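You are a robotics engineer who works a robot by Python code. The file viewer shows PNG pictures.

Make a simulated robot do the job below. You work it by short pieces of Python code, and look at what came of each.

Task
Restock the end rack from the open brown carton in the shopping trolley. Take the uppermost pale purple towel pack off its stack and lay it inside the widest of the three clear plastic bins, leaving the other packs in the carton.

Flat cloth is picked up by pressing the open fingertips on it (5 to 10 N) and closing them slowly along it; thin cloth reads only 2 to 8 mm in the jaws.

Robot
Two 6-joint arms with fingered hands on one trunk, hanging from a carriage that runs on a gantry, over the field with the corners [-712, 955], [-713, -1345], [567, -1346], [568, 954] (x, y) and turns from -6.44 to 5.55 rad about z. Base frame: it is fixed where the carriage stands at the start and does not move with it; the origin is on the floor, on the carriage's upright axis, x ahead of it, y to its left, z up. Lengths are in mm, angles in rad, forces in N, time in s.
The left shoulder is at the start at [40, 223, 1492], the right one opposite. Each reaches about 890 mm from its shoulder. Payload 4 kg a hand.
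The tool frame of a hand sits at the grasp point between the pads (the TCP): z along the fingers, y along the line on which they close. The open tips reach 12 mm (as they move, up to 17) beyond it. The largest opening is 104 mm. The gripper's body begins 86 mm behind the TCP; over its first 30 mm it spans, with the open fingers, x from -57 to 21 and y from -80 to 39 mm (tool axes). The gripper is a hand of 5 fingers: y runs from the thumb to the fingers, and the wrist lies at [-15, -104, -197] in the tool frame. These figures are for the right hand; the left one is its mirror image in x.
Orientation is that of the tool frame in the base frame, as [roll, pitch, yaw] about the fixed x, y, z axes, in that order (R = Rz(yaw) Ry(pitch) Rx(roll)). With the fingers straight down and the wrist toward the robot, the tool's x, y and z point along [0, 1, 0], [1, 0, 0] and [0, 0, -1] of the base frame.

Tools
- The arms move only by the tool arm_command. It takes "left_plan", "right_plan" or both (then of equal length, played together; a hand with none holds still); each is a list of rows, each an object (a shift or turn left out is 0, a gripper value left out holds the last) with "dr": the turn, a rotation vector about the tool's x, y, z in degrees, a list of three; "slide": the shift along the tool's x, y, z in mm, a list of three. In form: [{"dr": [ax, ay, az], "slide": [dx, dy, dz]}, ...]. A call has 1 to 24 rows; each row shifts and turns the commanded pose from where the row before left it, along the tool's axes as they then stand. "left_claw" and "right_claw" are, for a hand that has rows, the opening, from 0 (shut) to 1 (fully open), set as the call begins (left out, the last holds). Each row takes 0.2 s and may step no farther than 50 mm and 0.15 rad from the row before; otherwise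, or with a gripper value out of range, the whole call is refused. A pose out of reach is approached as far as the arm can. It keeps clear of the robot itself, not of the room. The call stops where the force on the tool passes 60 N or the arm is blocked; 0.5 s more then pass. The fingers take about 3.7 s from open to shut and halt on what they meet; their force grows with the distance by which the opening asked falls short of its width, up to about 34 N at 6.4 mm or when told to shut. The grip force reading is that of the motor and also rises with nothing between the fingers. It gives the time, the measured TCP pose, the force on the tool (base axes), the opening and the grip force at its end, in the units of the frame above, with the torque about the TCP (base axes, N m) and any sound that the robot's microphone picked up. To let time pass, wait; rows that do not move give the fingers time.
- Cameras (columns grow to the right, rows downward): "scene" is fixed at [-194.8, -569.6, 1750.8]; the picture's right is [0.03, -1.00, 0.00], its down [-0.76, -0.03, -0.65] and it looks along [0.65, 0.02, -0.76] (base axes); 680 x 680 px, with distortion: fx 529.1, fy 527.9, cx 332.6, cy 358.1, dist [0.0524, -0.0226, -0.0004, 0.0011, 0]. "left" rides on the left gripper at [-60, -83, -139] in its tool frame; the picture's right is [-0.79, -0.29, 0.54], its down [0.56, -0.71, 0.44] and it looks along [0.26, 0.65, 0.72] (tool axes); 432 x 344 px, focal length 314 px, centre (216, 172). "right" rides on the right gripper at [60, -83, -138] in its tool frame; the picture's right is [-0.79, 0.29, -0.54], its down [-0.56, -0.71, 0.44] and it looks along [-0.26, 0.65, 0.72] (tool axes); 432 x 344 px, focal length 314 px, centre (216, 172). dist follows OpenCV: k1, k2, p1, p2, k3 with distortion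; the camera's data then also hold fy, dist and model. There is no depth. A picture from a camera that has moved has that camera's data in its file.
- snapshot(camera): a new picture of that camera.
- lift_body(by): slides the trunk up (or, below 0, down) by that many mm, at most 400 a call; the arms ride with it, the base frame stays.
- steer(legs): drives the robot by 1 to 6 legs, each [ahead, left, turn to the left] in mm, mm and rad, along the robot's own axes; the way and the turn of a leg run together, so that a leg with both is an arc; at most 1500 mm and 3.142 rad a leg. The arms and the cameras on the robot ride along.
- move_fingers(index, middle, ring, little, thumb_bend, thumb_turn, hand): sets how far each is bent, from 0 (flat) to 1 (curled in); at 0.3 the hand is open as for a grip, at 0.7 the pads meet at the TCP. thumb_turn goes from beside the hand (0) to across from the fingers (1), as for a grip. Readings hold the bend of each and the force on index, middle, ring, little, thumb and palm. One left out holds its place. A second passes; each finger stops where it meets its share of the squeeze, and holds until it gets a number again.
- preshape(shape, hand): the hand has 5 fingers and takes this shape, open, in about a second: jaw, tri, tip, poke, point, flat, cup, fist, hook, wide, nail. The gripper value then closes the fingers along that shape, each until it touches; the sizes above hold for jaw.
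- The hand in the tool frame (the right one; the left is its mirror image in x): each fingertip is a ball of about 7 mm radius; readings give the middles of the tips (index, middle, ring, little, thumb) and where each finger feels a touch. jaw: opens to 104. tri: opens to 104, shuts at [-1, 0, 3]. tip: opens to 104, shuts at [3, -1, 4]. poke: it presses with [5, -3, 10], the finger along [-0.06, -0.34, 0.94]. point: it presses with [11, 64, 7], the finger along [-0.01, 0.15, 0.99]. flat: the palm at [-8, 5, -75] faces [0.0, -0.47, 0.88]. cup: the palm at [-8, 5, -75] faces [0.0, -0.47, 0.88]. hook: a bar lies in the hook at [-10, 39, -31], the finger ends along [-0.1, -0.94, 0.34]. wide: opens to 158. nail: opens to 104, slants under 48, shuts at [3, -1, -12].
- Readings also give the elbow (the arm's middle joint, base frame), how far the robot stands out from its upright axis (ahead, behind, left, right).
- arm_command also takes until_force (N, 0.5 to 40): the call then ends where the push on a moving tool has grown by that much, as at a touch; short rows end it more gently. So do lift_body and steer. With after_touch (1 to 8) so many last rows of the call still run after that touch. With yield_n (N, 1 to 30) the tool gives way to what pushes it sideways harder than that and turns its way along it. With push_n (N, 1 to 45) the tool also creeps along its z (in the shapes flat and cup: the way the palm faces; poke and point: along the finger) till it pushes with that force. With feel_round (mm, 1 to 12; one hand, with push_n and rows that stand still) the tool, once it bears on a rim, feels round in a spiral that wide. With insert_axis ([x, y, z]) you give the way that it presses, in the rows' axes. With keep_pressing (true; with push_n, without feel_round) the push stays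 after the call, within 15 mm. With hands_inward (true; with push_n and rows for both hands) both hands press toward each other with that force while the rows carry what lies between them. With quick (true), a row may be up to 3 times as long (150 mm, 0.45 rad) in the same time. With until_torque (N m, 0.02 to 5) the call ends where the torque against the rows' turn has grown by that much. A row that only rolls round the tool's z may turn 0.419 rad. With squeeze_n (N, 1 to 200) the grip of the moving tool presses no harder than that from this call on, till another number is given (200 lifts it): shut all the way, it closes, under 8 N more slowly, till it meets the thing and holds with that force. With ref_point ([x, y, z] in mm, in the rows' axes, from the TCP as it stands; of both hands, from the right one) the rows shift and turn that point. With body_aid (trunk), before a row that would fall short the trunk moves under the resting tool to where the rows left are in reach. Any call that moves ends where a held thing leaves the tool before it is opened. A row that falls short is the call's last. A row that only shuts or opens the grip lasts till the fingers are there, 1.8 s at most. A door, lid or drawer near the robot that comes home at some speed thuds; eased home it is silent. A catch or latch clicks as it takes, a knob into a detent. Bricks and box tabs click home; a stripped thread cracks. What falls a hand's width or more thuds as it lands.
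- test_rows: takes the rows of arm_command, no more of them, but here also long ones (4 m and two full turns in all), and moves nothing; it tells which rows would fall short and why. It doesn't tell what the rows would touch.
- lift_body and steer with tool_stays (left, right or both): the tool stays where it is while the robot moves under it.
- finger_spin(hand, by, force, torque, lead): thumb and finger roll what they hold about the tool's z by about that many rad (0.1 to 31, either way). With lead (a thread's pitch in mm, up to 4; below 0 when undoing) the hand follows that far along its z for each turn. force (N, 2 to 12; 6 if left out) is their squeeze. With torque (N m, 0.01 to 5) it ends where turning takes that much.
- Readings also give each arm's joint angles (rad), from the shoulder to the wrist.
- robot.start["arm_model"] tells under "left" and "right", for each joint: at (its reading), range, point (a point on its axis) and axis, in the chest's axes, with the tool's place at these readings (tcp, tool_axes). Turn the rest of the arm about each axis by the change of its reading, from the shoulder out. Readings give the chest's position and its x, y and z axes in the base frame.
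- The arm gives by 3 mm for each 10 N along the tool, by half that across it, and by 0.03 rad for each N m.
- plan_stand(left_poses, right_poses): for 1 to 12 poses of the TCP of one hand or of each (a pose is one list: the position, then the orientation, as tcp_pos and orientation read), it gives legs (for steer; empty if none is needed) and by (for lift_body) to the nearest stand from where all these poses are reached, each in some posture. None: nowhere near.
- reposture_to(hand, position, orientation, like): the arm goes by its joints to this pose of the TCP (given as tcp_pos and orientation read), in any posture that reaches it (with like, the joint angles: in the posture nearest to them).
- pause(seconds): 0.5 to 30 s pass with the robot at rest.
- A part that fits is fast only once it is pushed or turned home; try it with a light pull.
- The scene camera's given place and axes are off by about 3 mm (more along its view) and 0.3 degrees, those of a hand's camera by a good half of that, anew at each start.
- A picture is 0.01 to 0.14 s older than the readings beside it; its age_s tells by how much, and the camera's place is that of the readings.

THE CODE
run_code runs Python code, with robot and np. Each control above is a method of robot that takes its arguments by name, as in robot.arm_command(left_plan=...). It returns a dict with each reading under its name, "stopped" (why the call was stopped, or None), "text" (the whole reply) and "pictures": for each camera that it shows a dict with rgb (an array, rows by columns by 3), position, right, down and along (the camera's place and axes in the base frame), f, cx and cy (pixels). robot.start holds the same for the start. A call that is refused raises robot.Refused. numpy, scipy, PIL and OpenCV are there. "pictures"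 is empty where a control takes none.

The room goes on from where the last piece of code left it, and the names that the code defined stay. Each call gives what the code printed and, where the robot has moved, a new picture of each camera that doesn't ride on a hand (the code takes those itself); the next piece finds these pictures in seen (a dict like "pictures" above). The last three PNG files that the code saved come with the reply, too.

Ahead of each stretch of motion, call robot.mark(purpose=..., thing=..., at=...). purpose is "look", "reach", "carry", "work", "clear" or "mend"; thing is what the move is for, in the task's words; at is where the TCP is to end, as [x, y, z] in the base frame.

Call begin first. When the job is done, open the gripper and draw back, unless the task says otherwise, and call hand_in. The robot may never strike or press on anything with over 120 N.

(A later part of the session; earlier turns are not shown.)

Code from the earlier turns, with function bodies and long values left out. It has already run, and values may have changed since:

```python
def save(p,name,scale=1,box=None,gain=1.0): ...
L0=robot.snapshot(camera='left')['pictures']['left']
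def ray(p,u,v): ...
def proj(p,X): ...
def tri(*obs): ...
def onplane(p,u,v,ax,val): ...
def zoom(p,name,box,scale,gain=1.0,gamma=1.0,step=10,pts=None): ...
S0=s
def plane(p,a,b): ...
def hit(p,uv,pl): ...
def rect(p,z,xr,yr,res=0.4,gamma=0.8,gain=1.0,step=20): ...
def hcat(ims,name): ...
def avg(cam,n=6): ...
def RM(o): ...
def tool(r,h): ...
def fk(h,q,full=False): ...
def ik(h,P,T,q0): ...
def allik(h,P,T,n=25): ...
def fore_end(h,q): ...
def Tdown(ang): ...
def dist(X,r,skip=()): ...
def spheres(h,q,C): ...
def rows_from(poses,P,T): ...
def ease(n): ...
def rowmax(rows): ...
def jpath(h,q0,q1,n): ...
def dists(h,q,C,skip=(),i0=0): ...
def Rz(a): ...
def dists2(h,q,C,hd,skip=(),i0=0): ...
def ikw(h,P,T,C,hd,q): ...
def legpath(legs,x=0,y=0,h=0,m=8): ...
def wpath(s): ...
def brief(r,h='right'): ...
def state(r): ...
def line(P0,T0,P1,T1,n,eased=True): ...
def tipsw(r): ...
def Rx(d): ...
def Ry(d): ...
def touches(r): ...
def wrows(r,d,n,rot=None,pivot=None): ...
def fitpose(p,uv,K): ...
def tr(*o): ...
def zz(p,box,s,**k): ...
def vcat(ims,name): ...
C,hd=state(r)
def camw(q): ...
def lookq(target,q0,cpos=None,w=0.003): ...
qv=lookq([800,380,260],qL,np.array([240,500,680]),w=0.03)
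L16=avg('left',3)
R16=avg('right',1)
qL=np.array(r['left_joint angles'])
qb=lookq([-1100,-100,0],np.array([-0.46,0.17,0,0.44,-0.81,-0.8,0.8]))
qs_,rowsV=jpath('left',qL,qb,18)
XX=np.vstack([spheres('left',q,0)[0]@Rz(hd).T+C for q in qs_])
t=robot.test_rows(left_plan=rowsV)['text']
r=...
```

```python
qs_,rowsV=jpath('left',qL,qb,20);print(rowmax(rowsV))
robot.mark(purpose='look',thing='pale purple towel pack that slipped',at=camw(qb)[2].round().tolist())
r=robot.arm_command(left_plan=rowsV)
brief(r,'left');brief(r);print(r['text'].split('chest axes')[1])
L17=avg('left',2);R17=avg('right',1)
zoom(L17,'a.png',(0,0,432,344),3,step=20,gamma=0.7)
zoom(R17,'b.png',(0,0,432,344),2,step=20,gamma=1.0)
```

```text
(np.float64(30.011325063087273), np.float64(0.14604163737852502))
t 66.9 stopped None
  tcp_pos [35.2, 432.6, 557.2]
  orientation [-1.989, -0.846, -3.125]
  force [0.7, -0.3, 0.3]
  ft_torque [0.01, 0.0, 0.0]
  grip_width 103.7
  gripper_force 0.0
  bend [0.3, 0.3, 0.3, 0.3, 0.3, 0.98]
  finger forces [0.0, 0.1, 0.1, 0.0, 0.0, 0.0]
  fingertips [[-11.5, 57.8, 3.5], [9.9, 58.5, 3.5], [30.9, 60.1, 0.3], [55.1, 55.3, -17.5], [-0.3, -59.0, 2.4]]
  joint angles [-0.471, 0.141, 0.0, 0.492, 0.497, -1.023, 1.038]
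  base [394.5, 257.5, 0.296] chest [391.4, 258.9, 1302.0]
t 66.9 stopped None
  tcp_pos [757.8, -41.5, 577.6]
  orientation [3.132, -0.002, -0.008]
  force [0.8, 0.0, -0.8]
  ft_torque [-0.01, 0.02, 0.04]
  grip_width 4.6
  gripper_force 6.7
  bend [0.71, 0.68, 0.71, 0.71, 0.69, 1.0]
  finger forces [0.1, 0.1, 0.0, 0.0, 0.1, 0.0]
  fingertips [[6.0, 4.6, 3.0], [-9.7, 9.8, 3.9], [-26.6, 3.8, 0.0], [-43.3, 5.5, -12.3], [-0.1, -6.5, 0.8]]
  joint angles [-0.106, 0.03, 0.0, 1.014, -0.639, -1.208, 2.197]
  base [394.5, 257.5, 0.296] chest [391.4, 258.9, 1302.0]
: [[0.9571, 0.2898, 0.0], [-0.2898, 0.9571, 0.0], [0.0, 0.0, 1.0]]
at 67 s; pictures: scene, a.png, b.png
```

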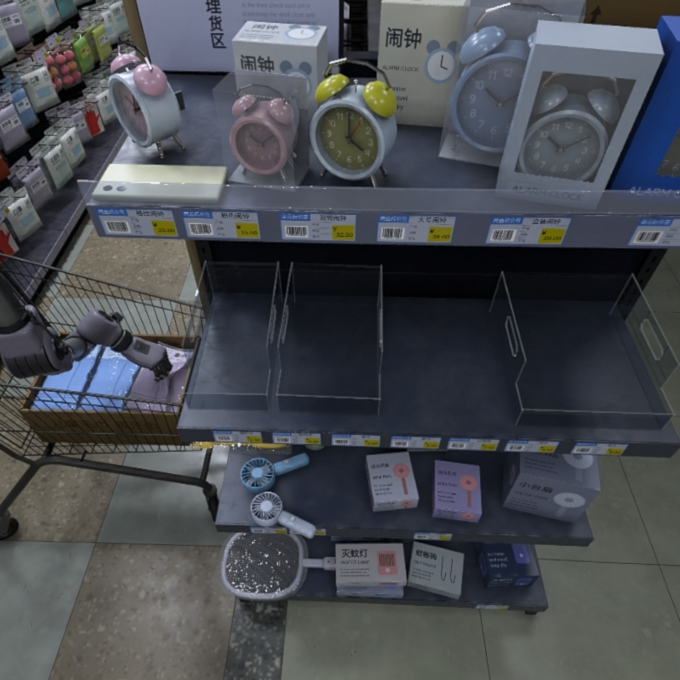

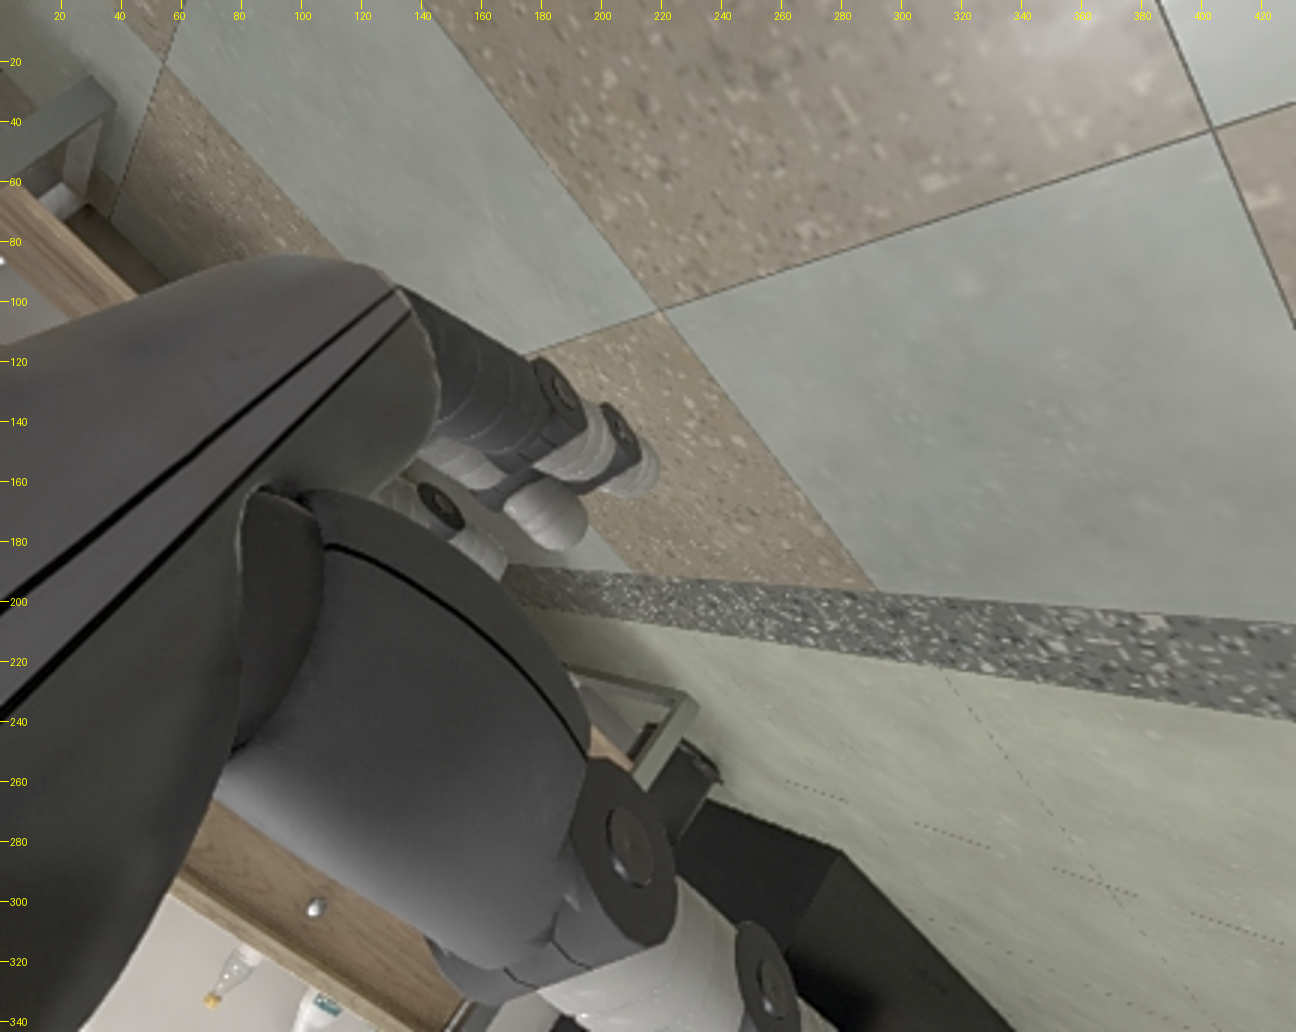

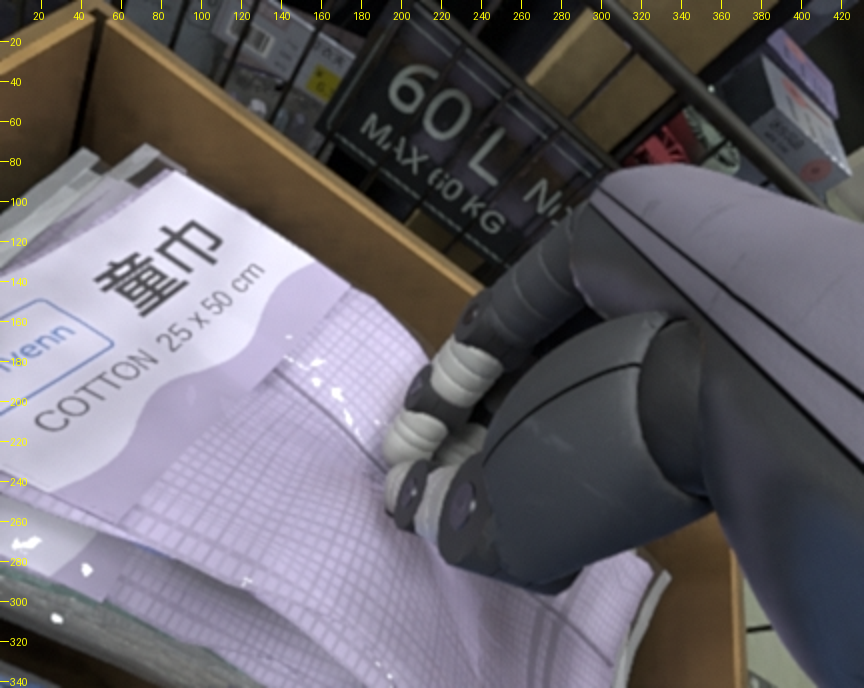

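```python
print('bench',onplane(L17,228,232,2,0),onplane(L17,33,28,2,0),onplane(L17,279,283,2,0))
robot.mark(purpose='carry',thing='uppermost pale purple towel pack',at=[758,-35,750])
P,T=tool(r,'right')
r=robot.arm_command(right_plan=rows_from(line(P,T,[758,-35,750],T,12),P,T))
brief(r);print(r['text'].split('chest axes')[1])
S18=avg('scene',1);R18=avg('right',1)
zoom(R18,'a.png',(0,0,432,344),3,step=20,gamma=0.8)
zoom(S18,'c.png',(60,270,220,430),8,gamma=0.6)
```

```text
bench [-1588.   -698.2     0. ] [-1556.4   918.7     0. ] [-1562.4 -1341.8     0. ]
t 68.8 stopped stopped in row 8 (right hand): the held thing left the tool; the commanded pose is now the measured one
  tcp_pos [762.6, -35.4, 682.9]
  orientation [3.132, -0.003, -0.008]
  force [0.4, 0.0, 0.3]
  ft_torque [0.0, 0.01, -0.01]
  grip_width 0.0
  gripper_force 2.6
  bend [0.7, 0.71, 0.71, 0.71, 0.7, 1.0]
  finger forces [0.1, 0.0, 0.0, 0.0, 0.0, 0.0]
  fingertips [[6.2, 6.2, 3.2], [-10.0, 5.1, 4.4], [-25.1, 2.8, -1.2], [-44.1, 3.7, -11.3], [0.1, -7.0, 3.3]]
  joint angles [-0.239, 0.026, 0.0, 1.524, -0.595, -1.518, 1.981]
  base [394.5, 257.5, 0.296] chest [391.4, 258.8, 1302.0]
: [[0.9571, 0.2898, 0.0], [-0.2898, 0.9571, -0.0001], [0.0, 0.0001, 1.0]]
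stopped in row 8 (right hand): the held thing left the tool; the commanded pose is now the measured one
at 69 s; pictures: scene, a.png, c.png
```

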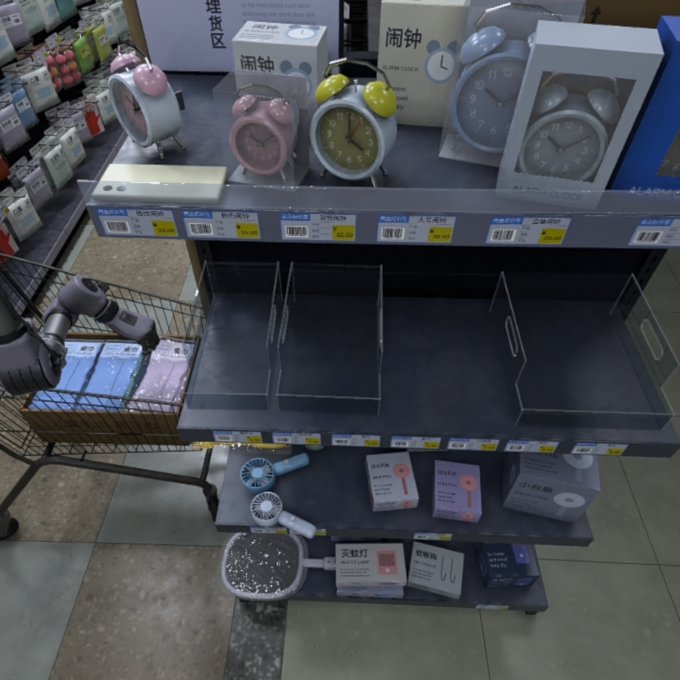

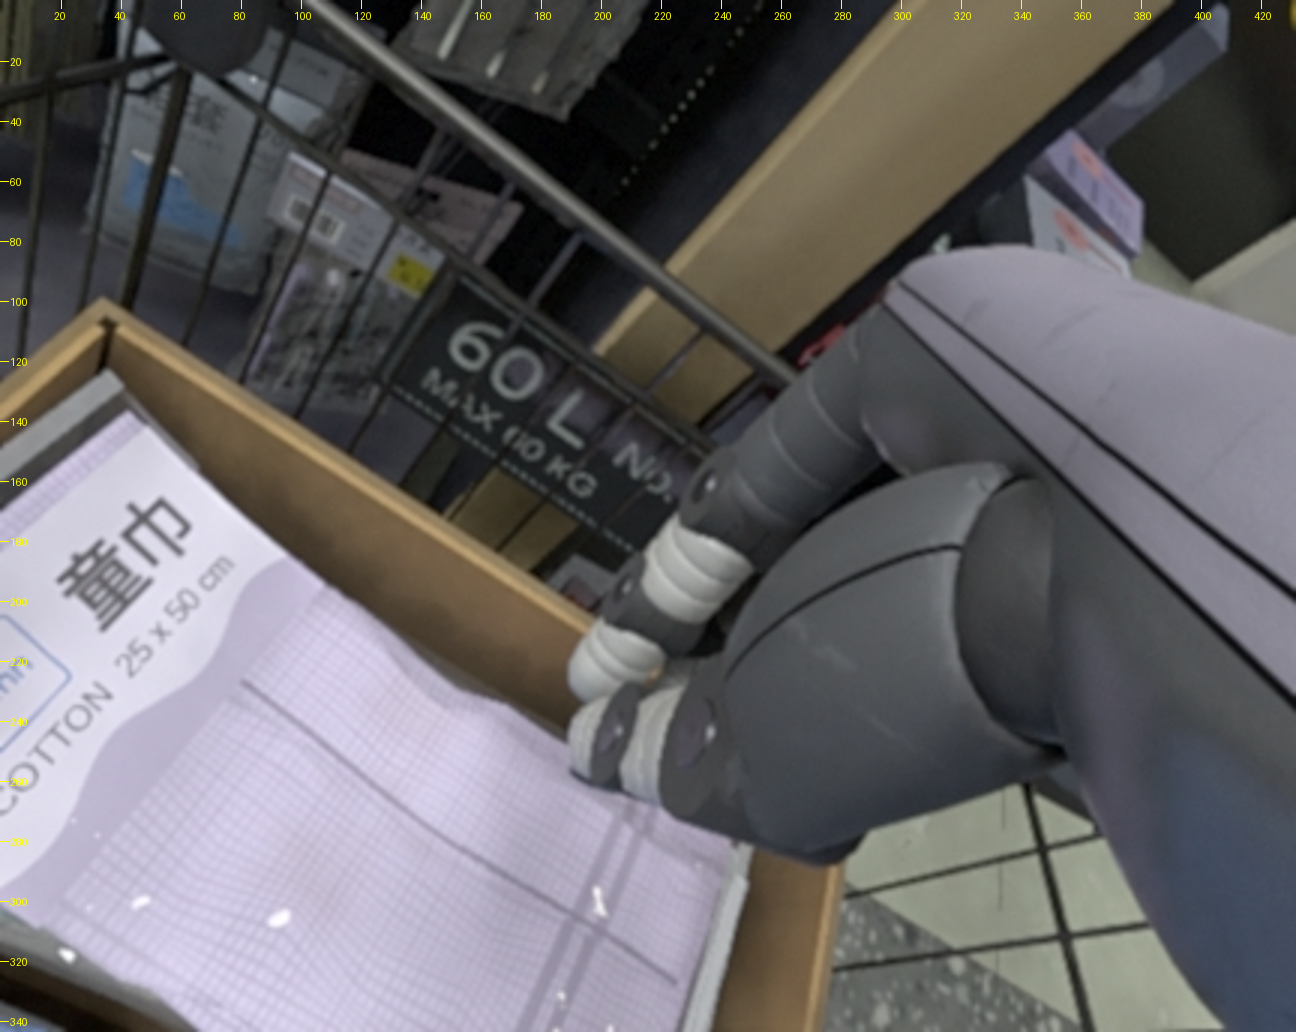

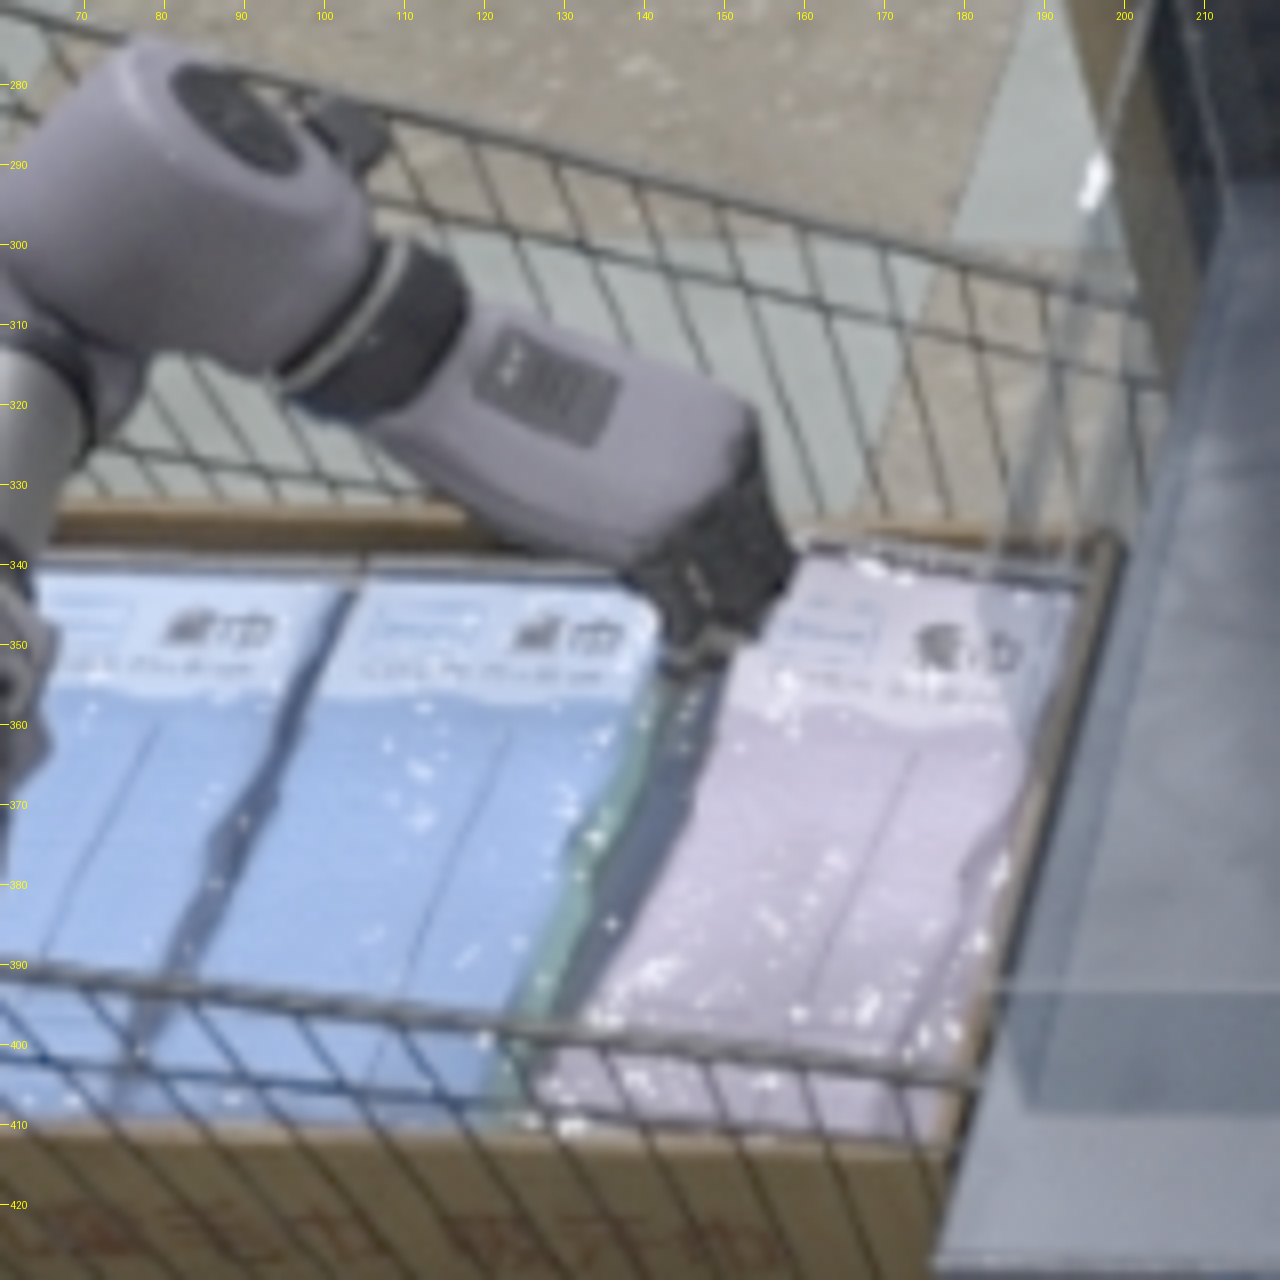

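```python
_=avg('scene',4)
S19=avg('scene',8);R19=avg('right',6)
zoom(R19,'a.png',(0,90,290,344),5,step=10,gamma=1.2)
zoom(S19,'b.png',(10,320,220,430),7,gamma=0.7)
hcat([rect(R19,550,(600,920),(-150,70),res=0.3,gamma=1.2),rect(S19,550,(600,920),(-150,70),res=0.3,gamma=0.8)],'c.png')
print(R19['position'])
```

```text
[822.5  48.3 819.8]
at 69 s; pictures: a.png, b.png, c.png
```

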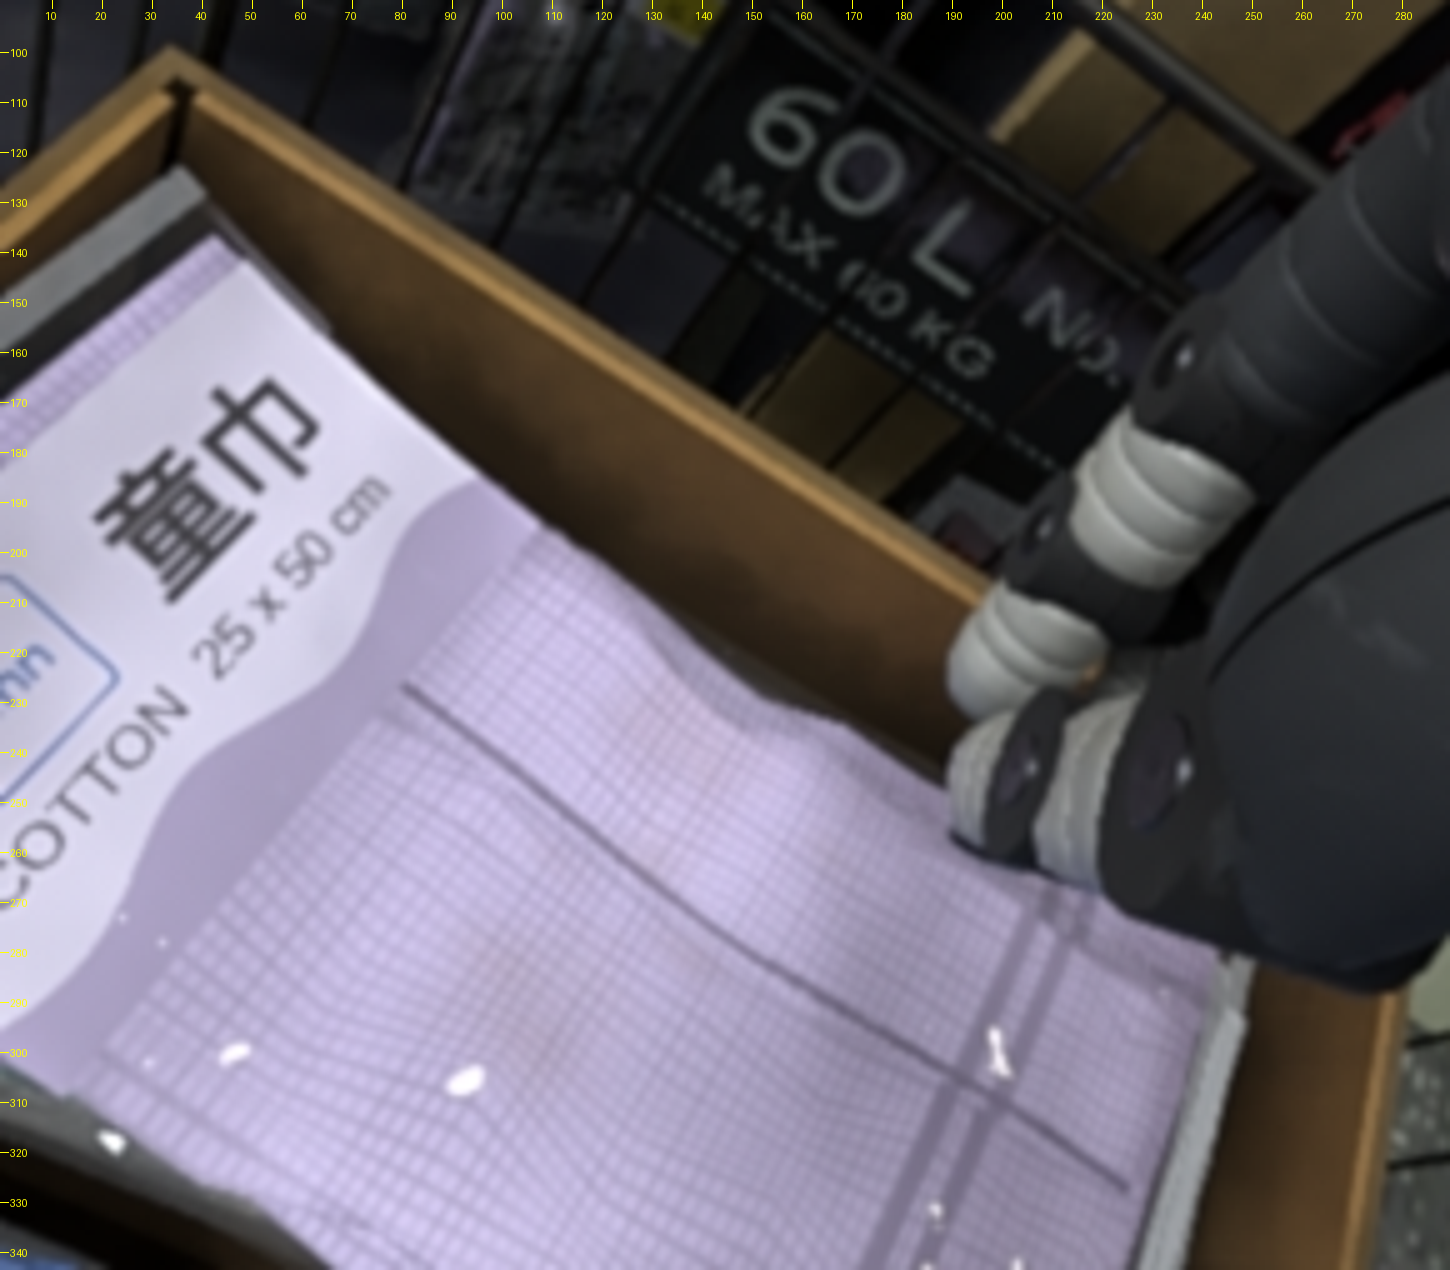

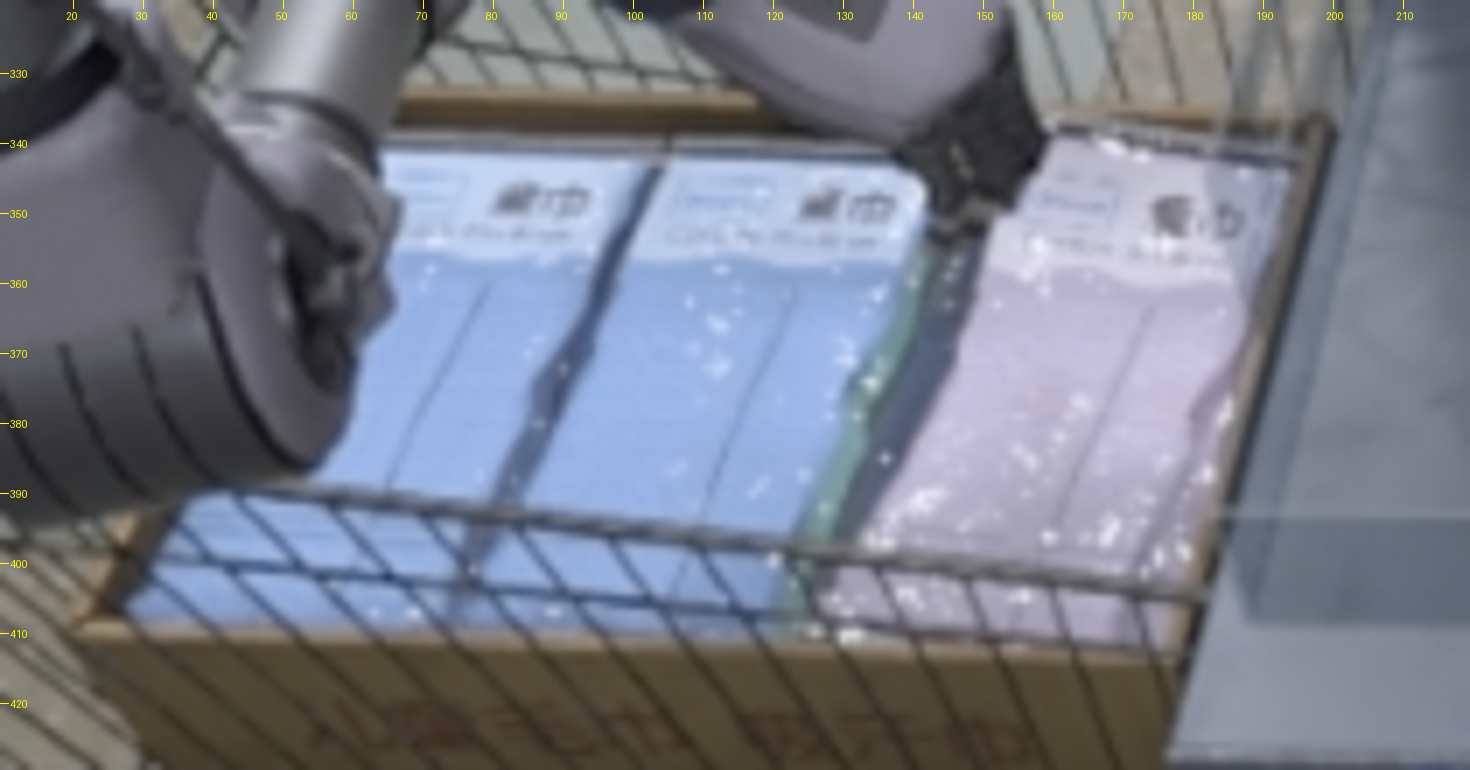

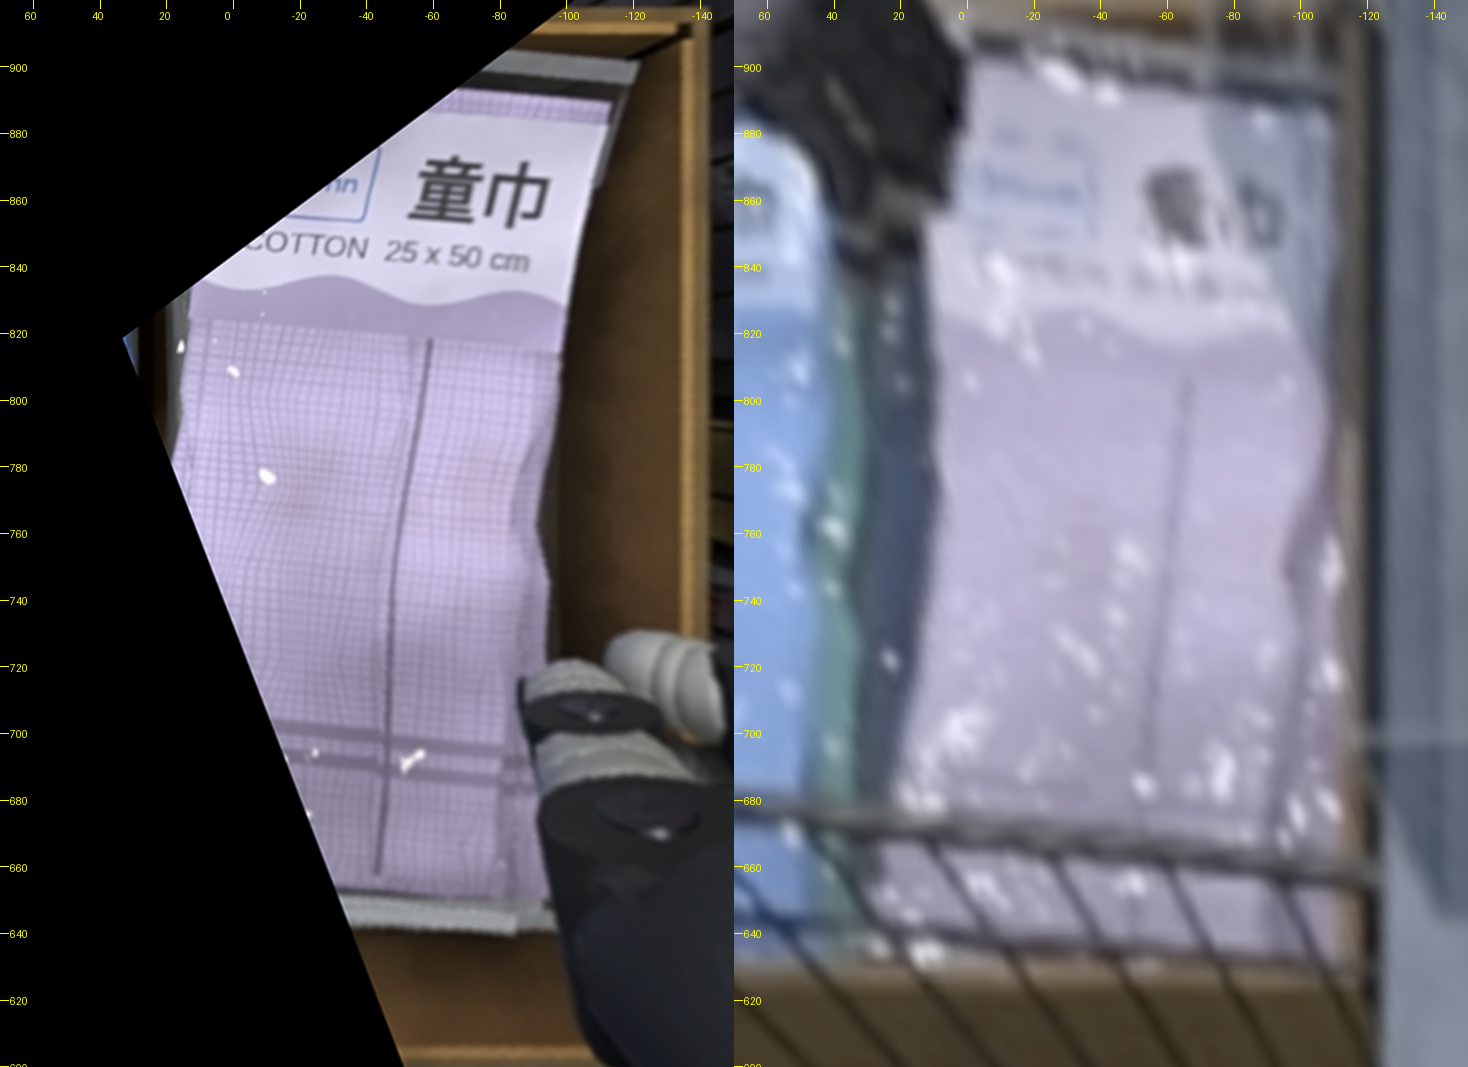

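```python
robot.mark(purpose='mend',thing='uppermost pale purple towel pack',at=[768,-58,539])
P,T=tool(r,'right')
Tg=Ry(-3)@Rx(-0.5)@Tdown(-90)
r=robot.arm_command(right_plan=rows_from(line(P,T,[768,-57.5,566],Tg,12),P,T),right_claw=73/158)
brief(r);touches(r)
R20=avg('right',3)
zoom(R20,'a.png',(0,0,432,344),3,step=20,gamma=1.3)
hcat([rect(R20,542,(620,920),(-150,50),res=0.3,gamma=1.5),rect(R19,542,(620,920),(-150,50),res=0.3,gamma=1.5)],'c.png')
```

```text
t 71.9 stopped None
  tcp_pos [766.1, -55.1, 566.8]
  orientation [3.135, -0.053, 0.0]
  force [1.0, -0.3, -0.2]
  ft_torque [0.0, -0.02, 0.01]
  grip_width 71.0
  gripper_force 0.0
  bend [0.42, 0.42, 0.42, 0.43, 0.43, 0.99]
  finger forces [0.0, 0.1, 0.0, 0.0, 0.0, 0.0]
  fingertips [[9.3, 43.0, 4.3], [-10.3, 43.1, 4.4], [-29.3, 43.9, 0.1], [-52.1, 42.3, -11.8], [0.1, -45.8, 2.8]]
  joint angles [-0.098, 0.058, 0.0, 0.948, -0.654, -1.115, 2.26]
  base [394.5, 257.5, 0.296] chest [391.4, 258.9, 1302.0]
   idx [775.6 -98.1 563.3] 0.0 
   mid [756.  -98.2 562.1] 0.1 
   ring [736.8 -99.  565.4] 0.0 
   lit [713.4 -97.3 576.1] 0.0 
   thumb [766.4  -9.3 563.7] 0.0
at 72 s; pictures: scene, a.png, c.png
```

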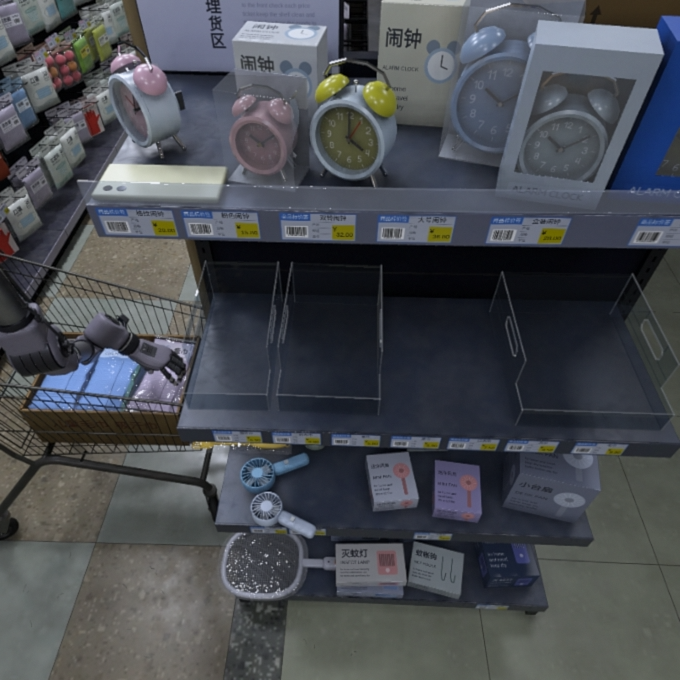

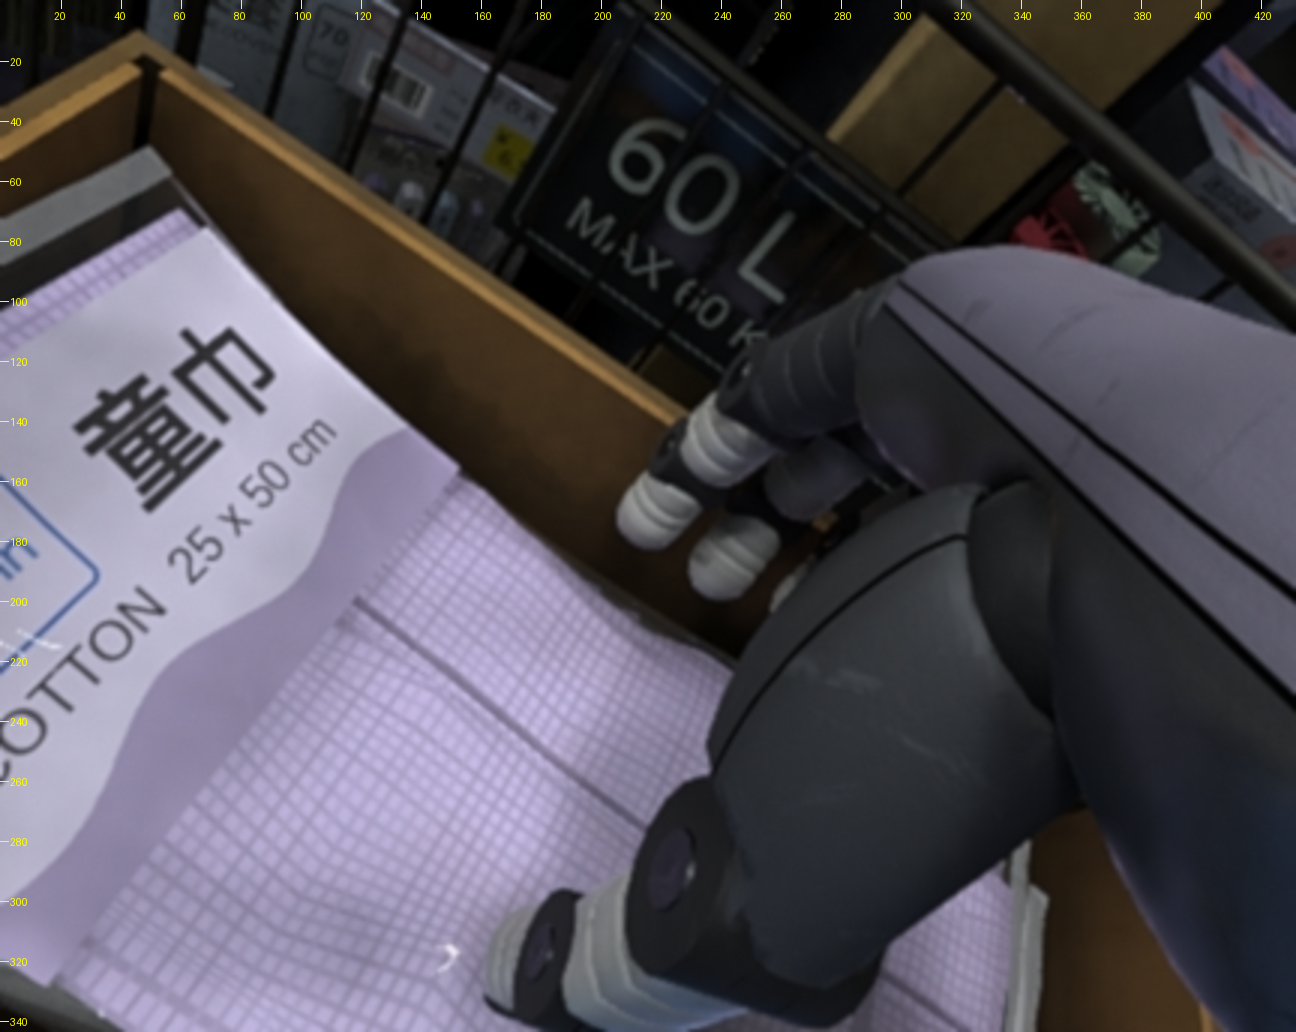

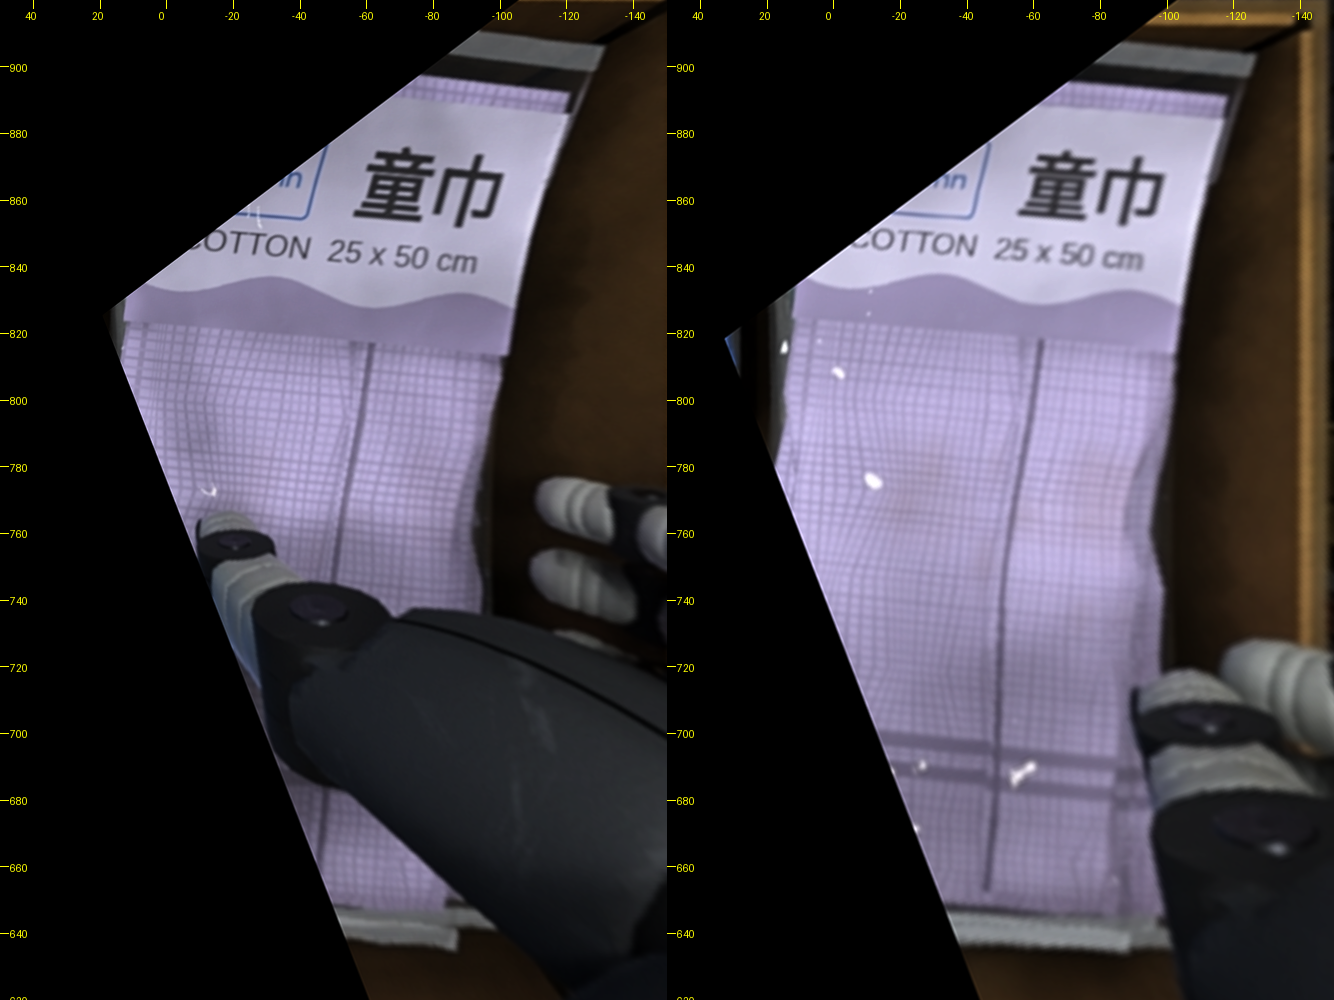

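```python
P,T=tool(r,'right')
mid=np.array([768,-58.5,553.])
r=robot.arm_command(right_plan=rows_from(line(P,T,mid,T,3,False)+line(mid,T,[768,-58.5,537],T,5,False),P,T),until_force=6)
brief(r);touches(r);print(r['text'].split('chest axes')[1])
R21=avg('right',1);S21=avg('scene',2)
zoom(R21,'a.png',(0,0,432,344),3,step=20,gamma=1.1)
zoom(S21,'c.png',(100,320,220,420),10,gamma=0.6)
```

```text
t 73.5 stopped stopped in row 5 (right hand): the force on the tool changed by as much as was asked; the commanded pose now lies on the row's line, as far along as the tool got
  tcp_pos [769.1, -56.3, 552.3]
  orientation [3.135, -0.053, -0.001]
  force [1.3, 4.6, -0.2]
  ft_torque [-0.08, 0.0, -0.02]
  grip_width 70.6
  gripper_force 0.2
  bend [0.42, 0.43, 0.42, 0.43, 0.43, 0.99]
  finger forces [0.0, 4.2, 0.0, 0.1, 0.0, 0.0]
  fingertips [[9.3, 43.0, 4.3], [-9.8, 42.3, 4.2], [-29.3, 43.9, 0.1], [-52.1, 42.3, -11.8], [0.1, -45.8, 2.8]]
  touch [None, [-10.5, 63.2, -18.5], None, None, None]
  joint angles [-0.049, 0.061, 0.0, 0.826, -0.677, -1.056, 2.307]
  base [394.5, 257.5, 0.296] chest [391.0, 261.4, 1302.1]
   idx [778.6 -99.3 548.8] 0.0 
   mid [759.5 -98.6 547.9] 4.2 touch [ 757.5 -119.4  570.6] off [ -1.9 -20.7  22.8]
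   ring [ 739.8 -100.2  550.9] 0.0 
   lit [716.4 -98.5 561.6] 0.1 
   thumb [769.4 -10.5 549.2] 0.0 
: [[0.9571, 0.2898, 0.0003], [-0.2898, 0.9571, 0.0007], [-0.0001, -0.0007, 1.0]]
stopped in row 5 (right hand): the force on the tool changed by as much as was asked; the commanded pose now lies on the row's line, as far along as the tool got
at 74 s; pictures: scene, a.png, c.png
```

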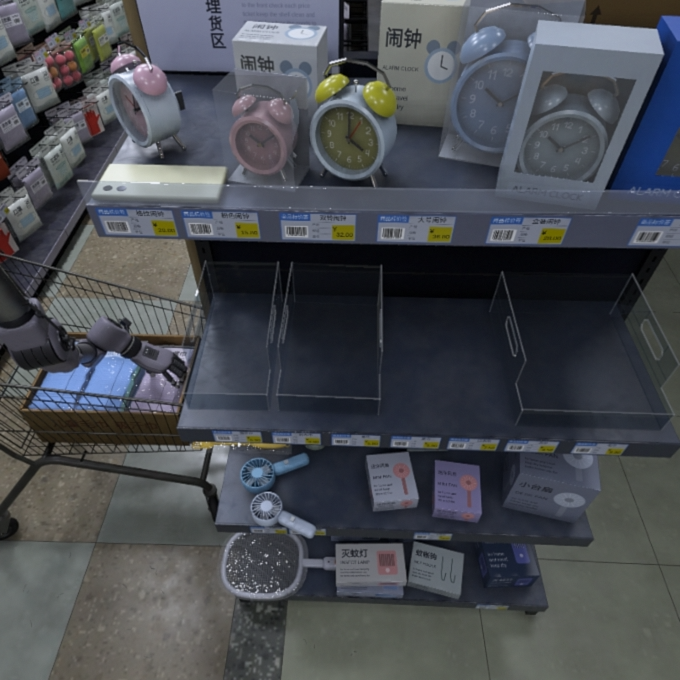

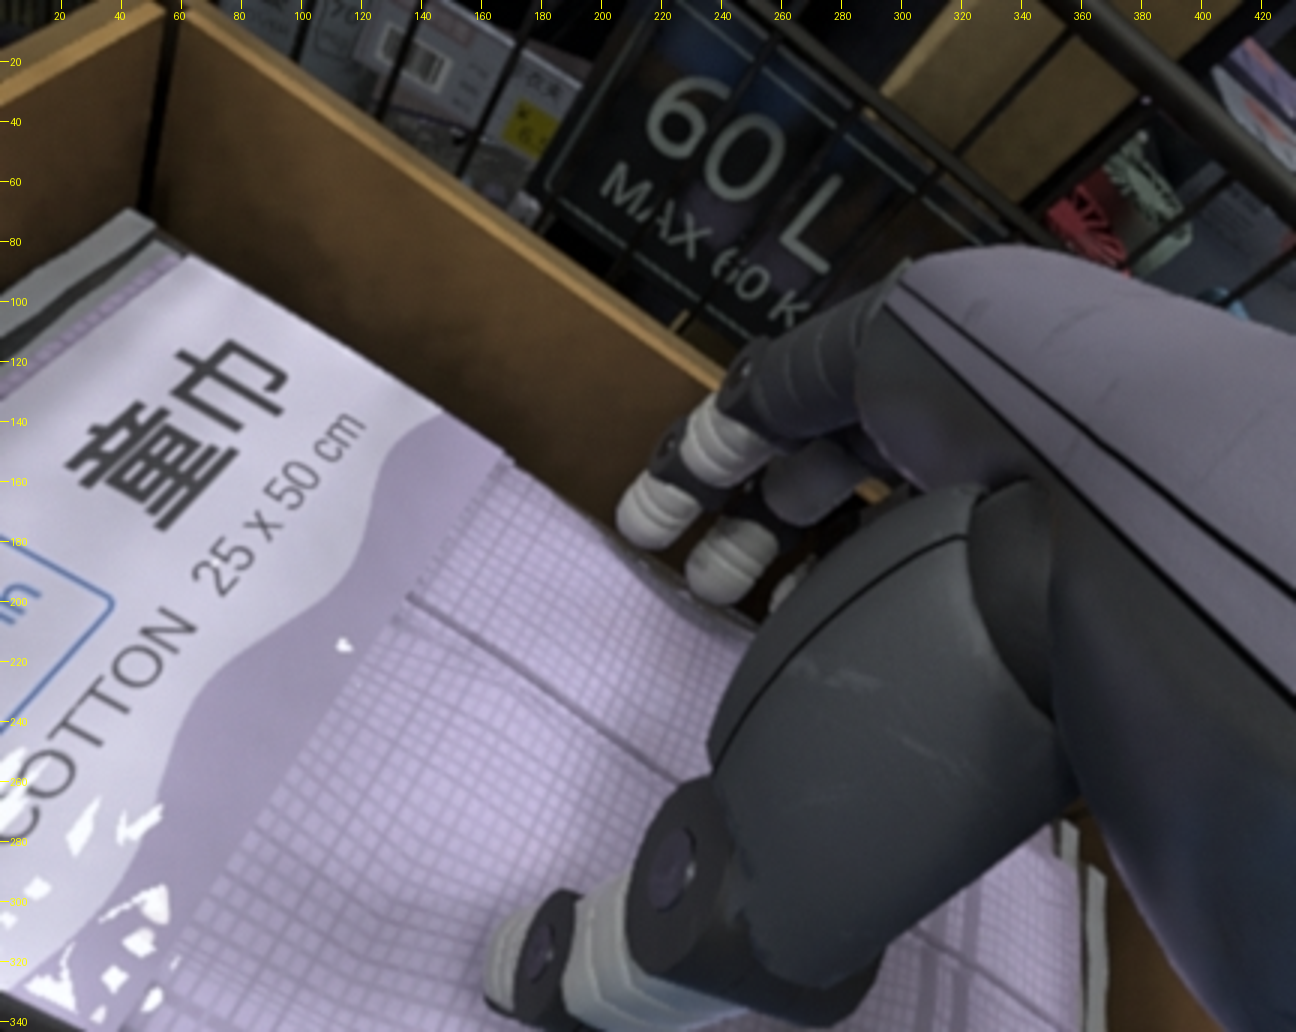

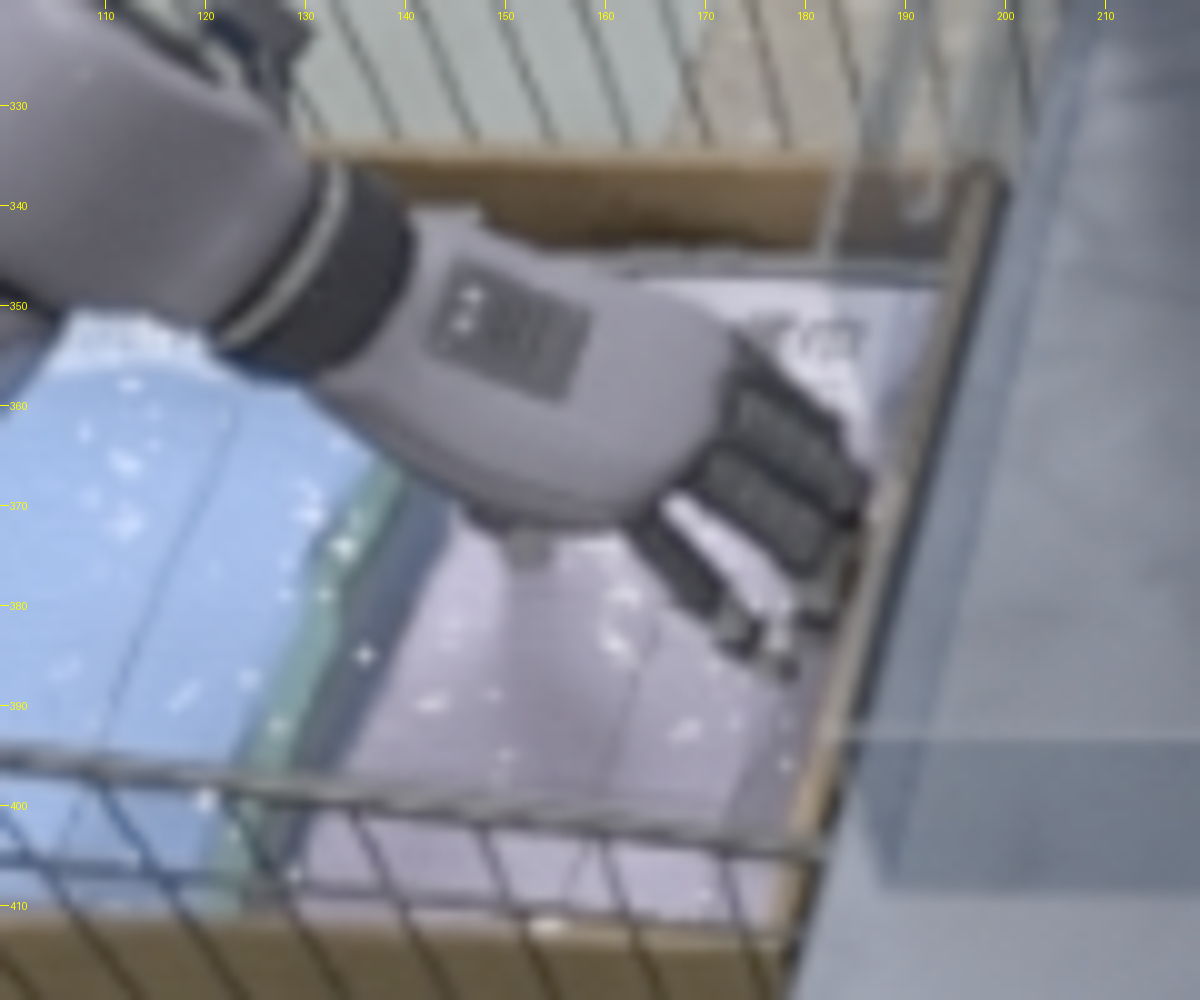

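```python
rect(R21,540,(620,920),(-150,50),res=0.3,gamma=1.5).save('c.png')
P,T=tool(r,'right')
mid=np.array([766,-48.0,550.])
r=robot.arm_command(right_plan=rows_from(line(P,T,[768,-49,552],T,1,False)+line(np.array([768,-49,552.]),T,mid,T,1,False)+line(mid,T,[765,-48.0,537.5],T,5,False),P,T),right_claw=85/158)
brief(r);touches(r);print(r['text'].split('chest axes')[1])
R22=avg('right',1);S22=avg('scene',2)
zoom(R22,'a.png',(0,0,432,344),3,step=20,gamma=1.1)
zoom(S22,'b.png',(100,320,220,420),10,gamma=0.6)
```

```text
t 75.4 stopped None
  tcp_pos [765.5, -50.7, 537.8]
  orientation [3.133, -0.053, -0.001]
  force [1.4, 3.7, 4.9]
  ft_torque [-0.14, 0.05, -0.05]
  grip_width 86.9
  gripper_force 0.0
  bend [0.38, 0.37, 0.37, 0.38, 0.36, 0.98]
  finger forces [0.1, 3.0, 0.1, 0.0, 0.1, 0.1]
  fingertips [[10.0, 49.7, 4.3], [-9.2, 51.4, 3.8], [-29.4, 50.2, 0.1], [-53.2, 47.8, -15.3], [-0.6, -50.8, 2.7]]
  touch [None, [-10.0, 68.9, -31.9], None, None, None]
  joint angles [-0.012, 0.047, 0.0, 0.716, -0.719, -1.007, 2.37]
  base [394.5, 257.5, 0.296] chest [391.1, 261.1, 1302.2]
   idx [ 775.6 -100.4  534.5] 0.1 
   mid [ 756.4 -102.1  534. ] 3.0 touch [ 753.7 -119.3  569.7] off [ -2.7 -17.2  35.8]
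   ring [ 736.1 -100.9  536.6] 0.1 
   lit [711.5 -98.3 550.7] 0.0 
   thumb [7.651e+02 1.000e-01 5.346e+02] 0.1 
: [[0.9571, 0.2898, 0.0003], [-0.2898, 0.9571, 0.0003], [-0.0002, -0.0004, 1.0]]
at 76 s; pictures: scene, c.png, a.png, b.png
```

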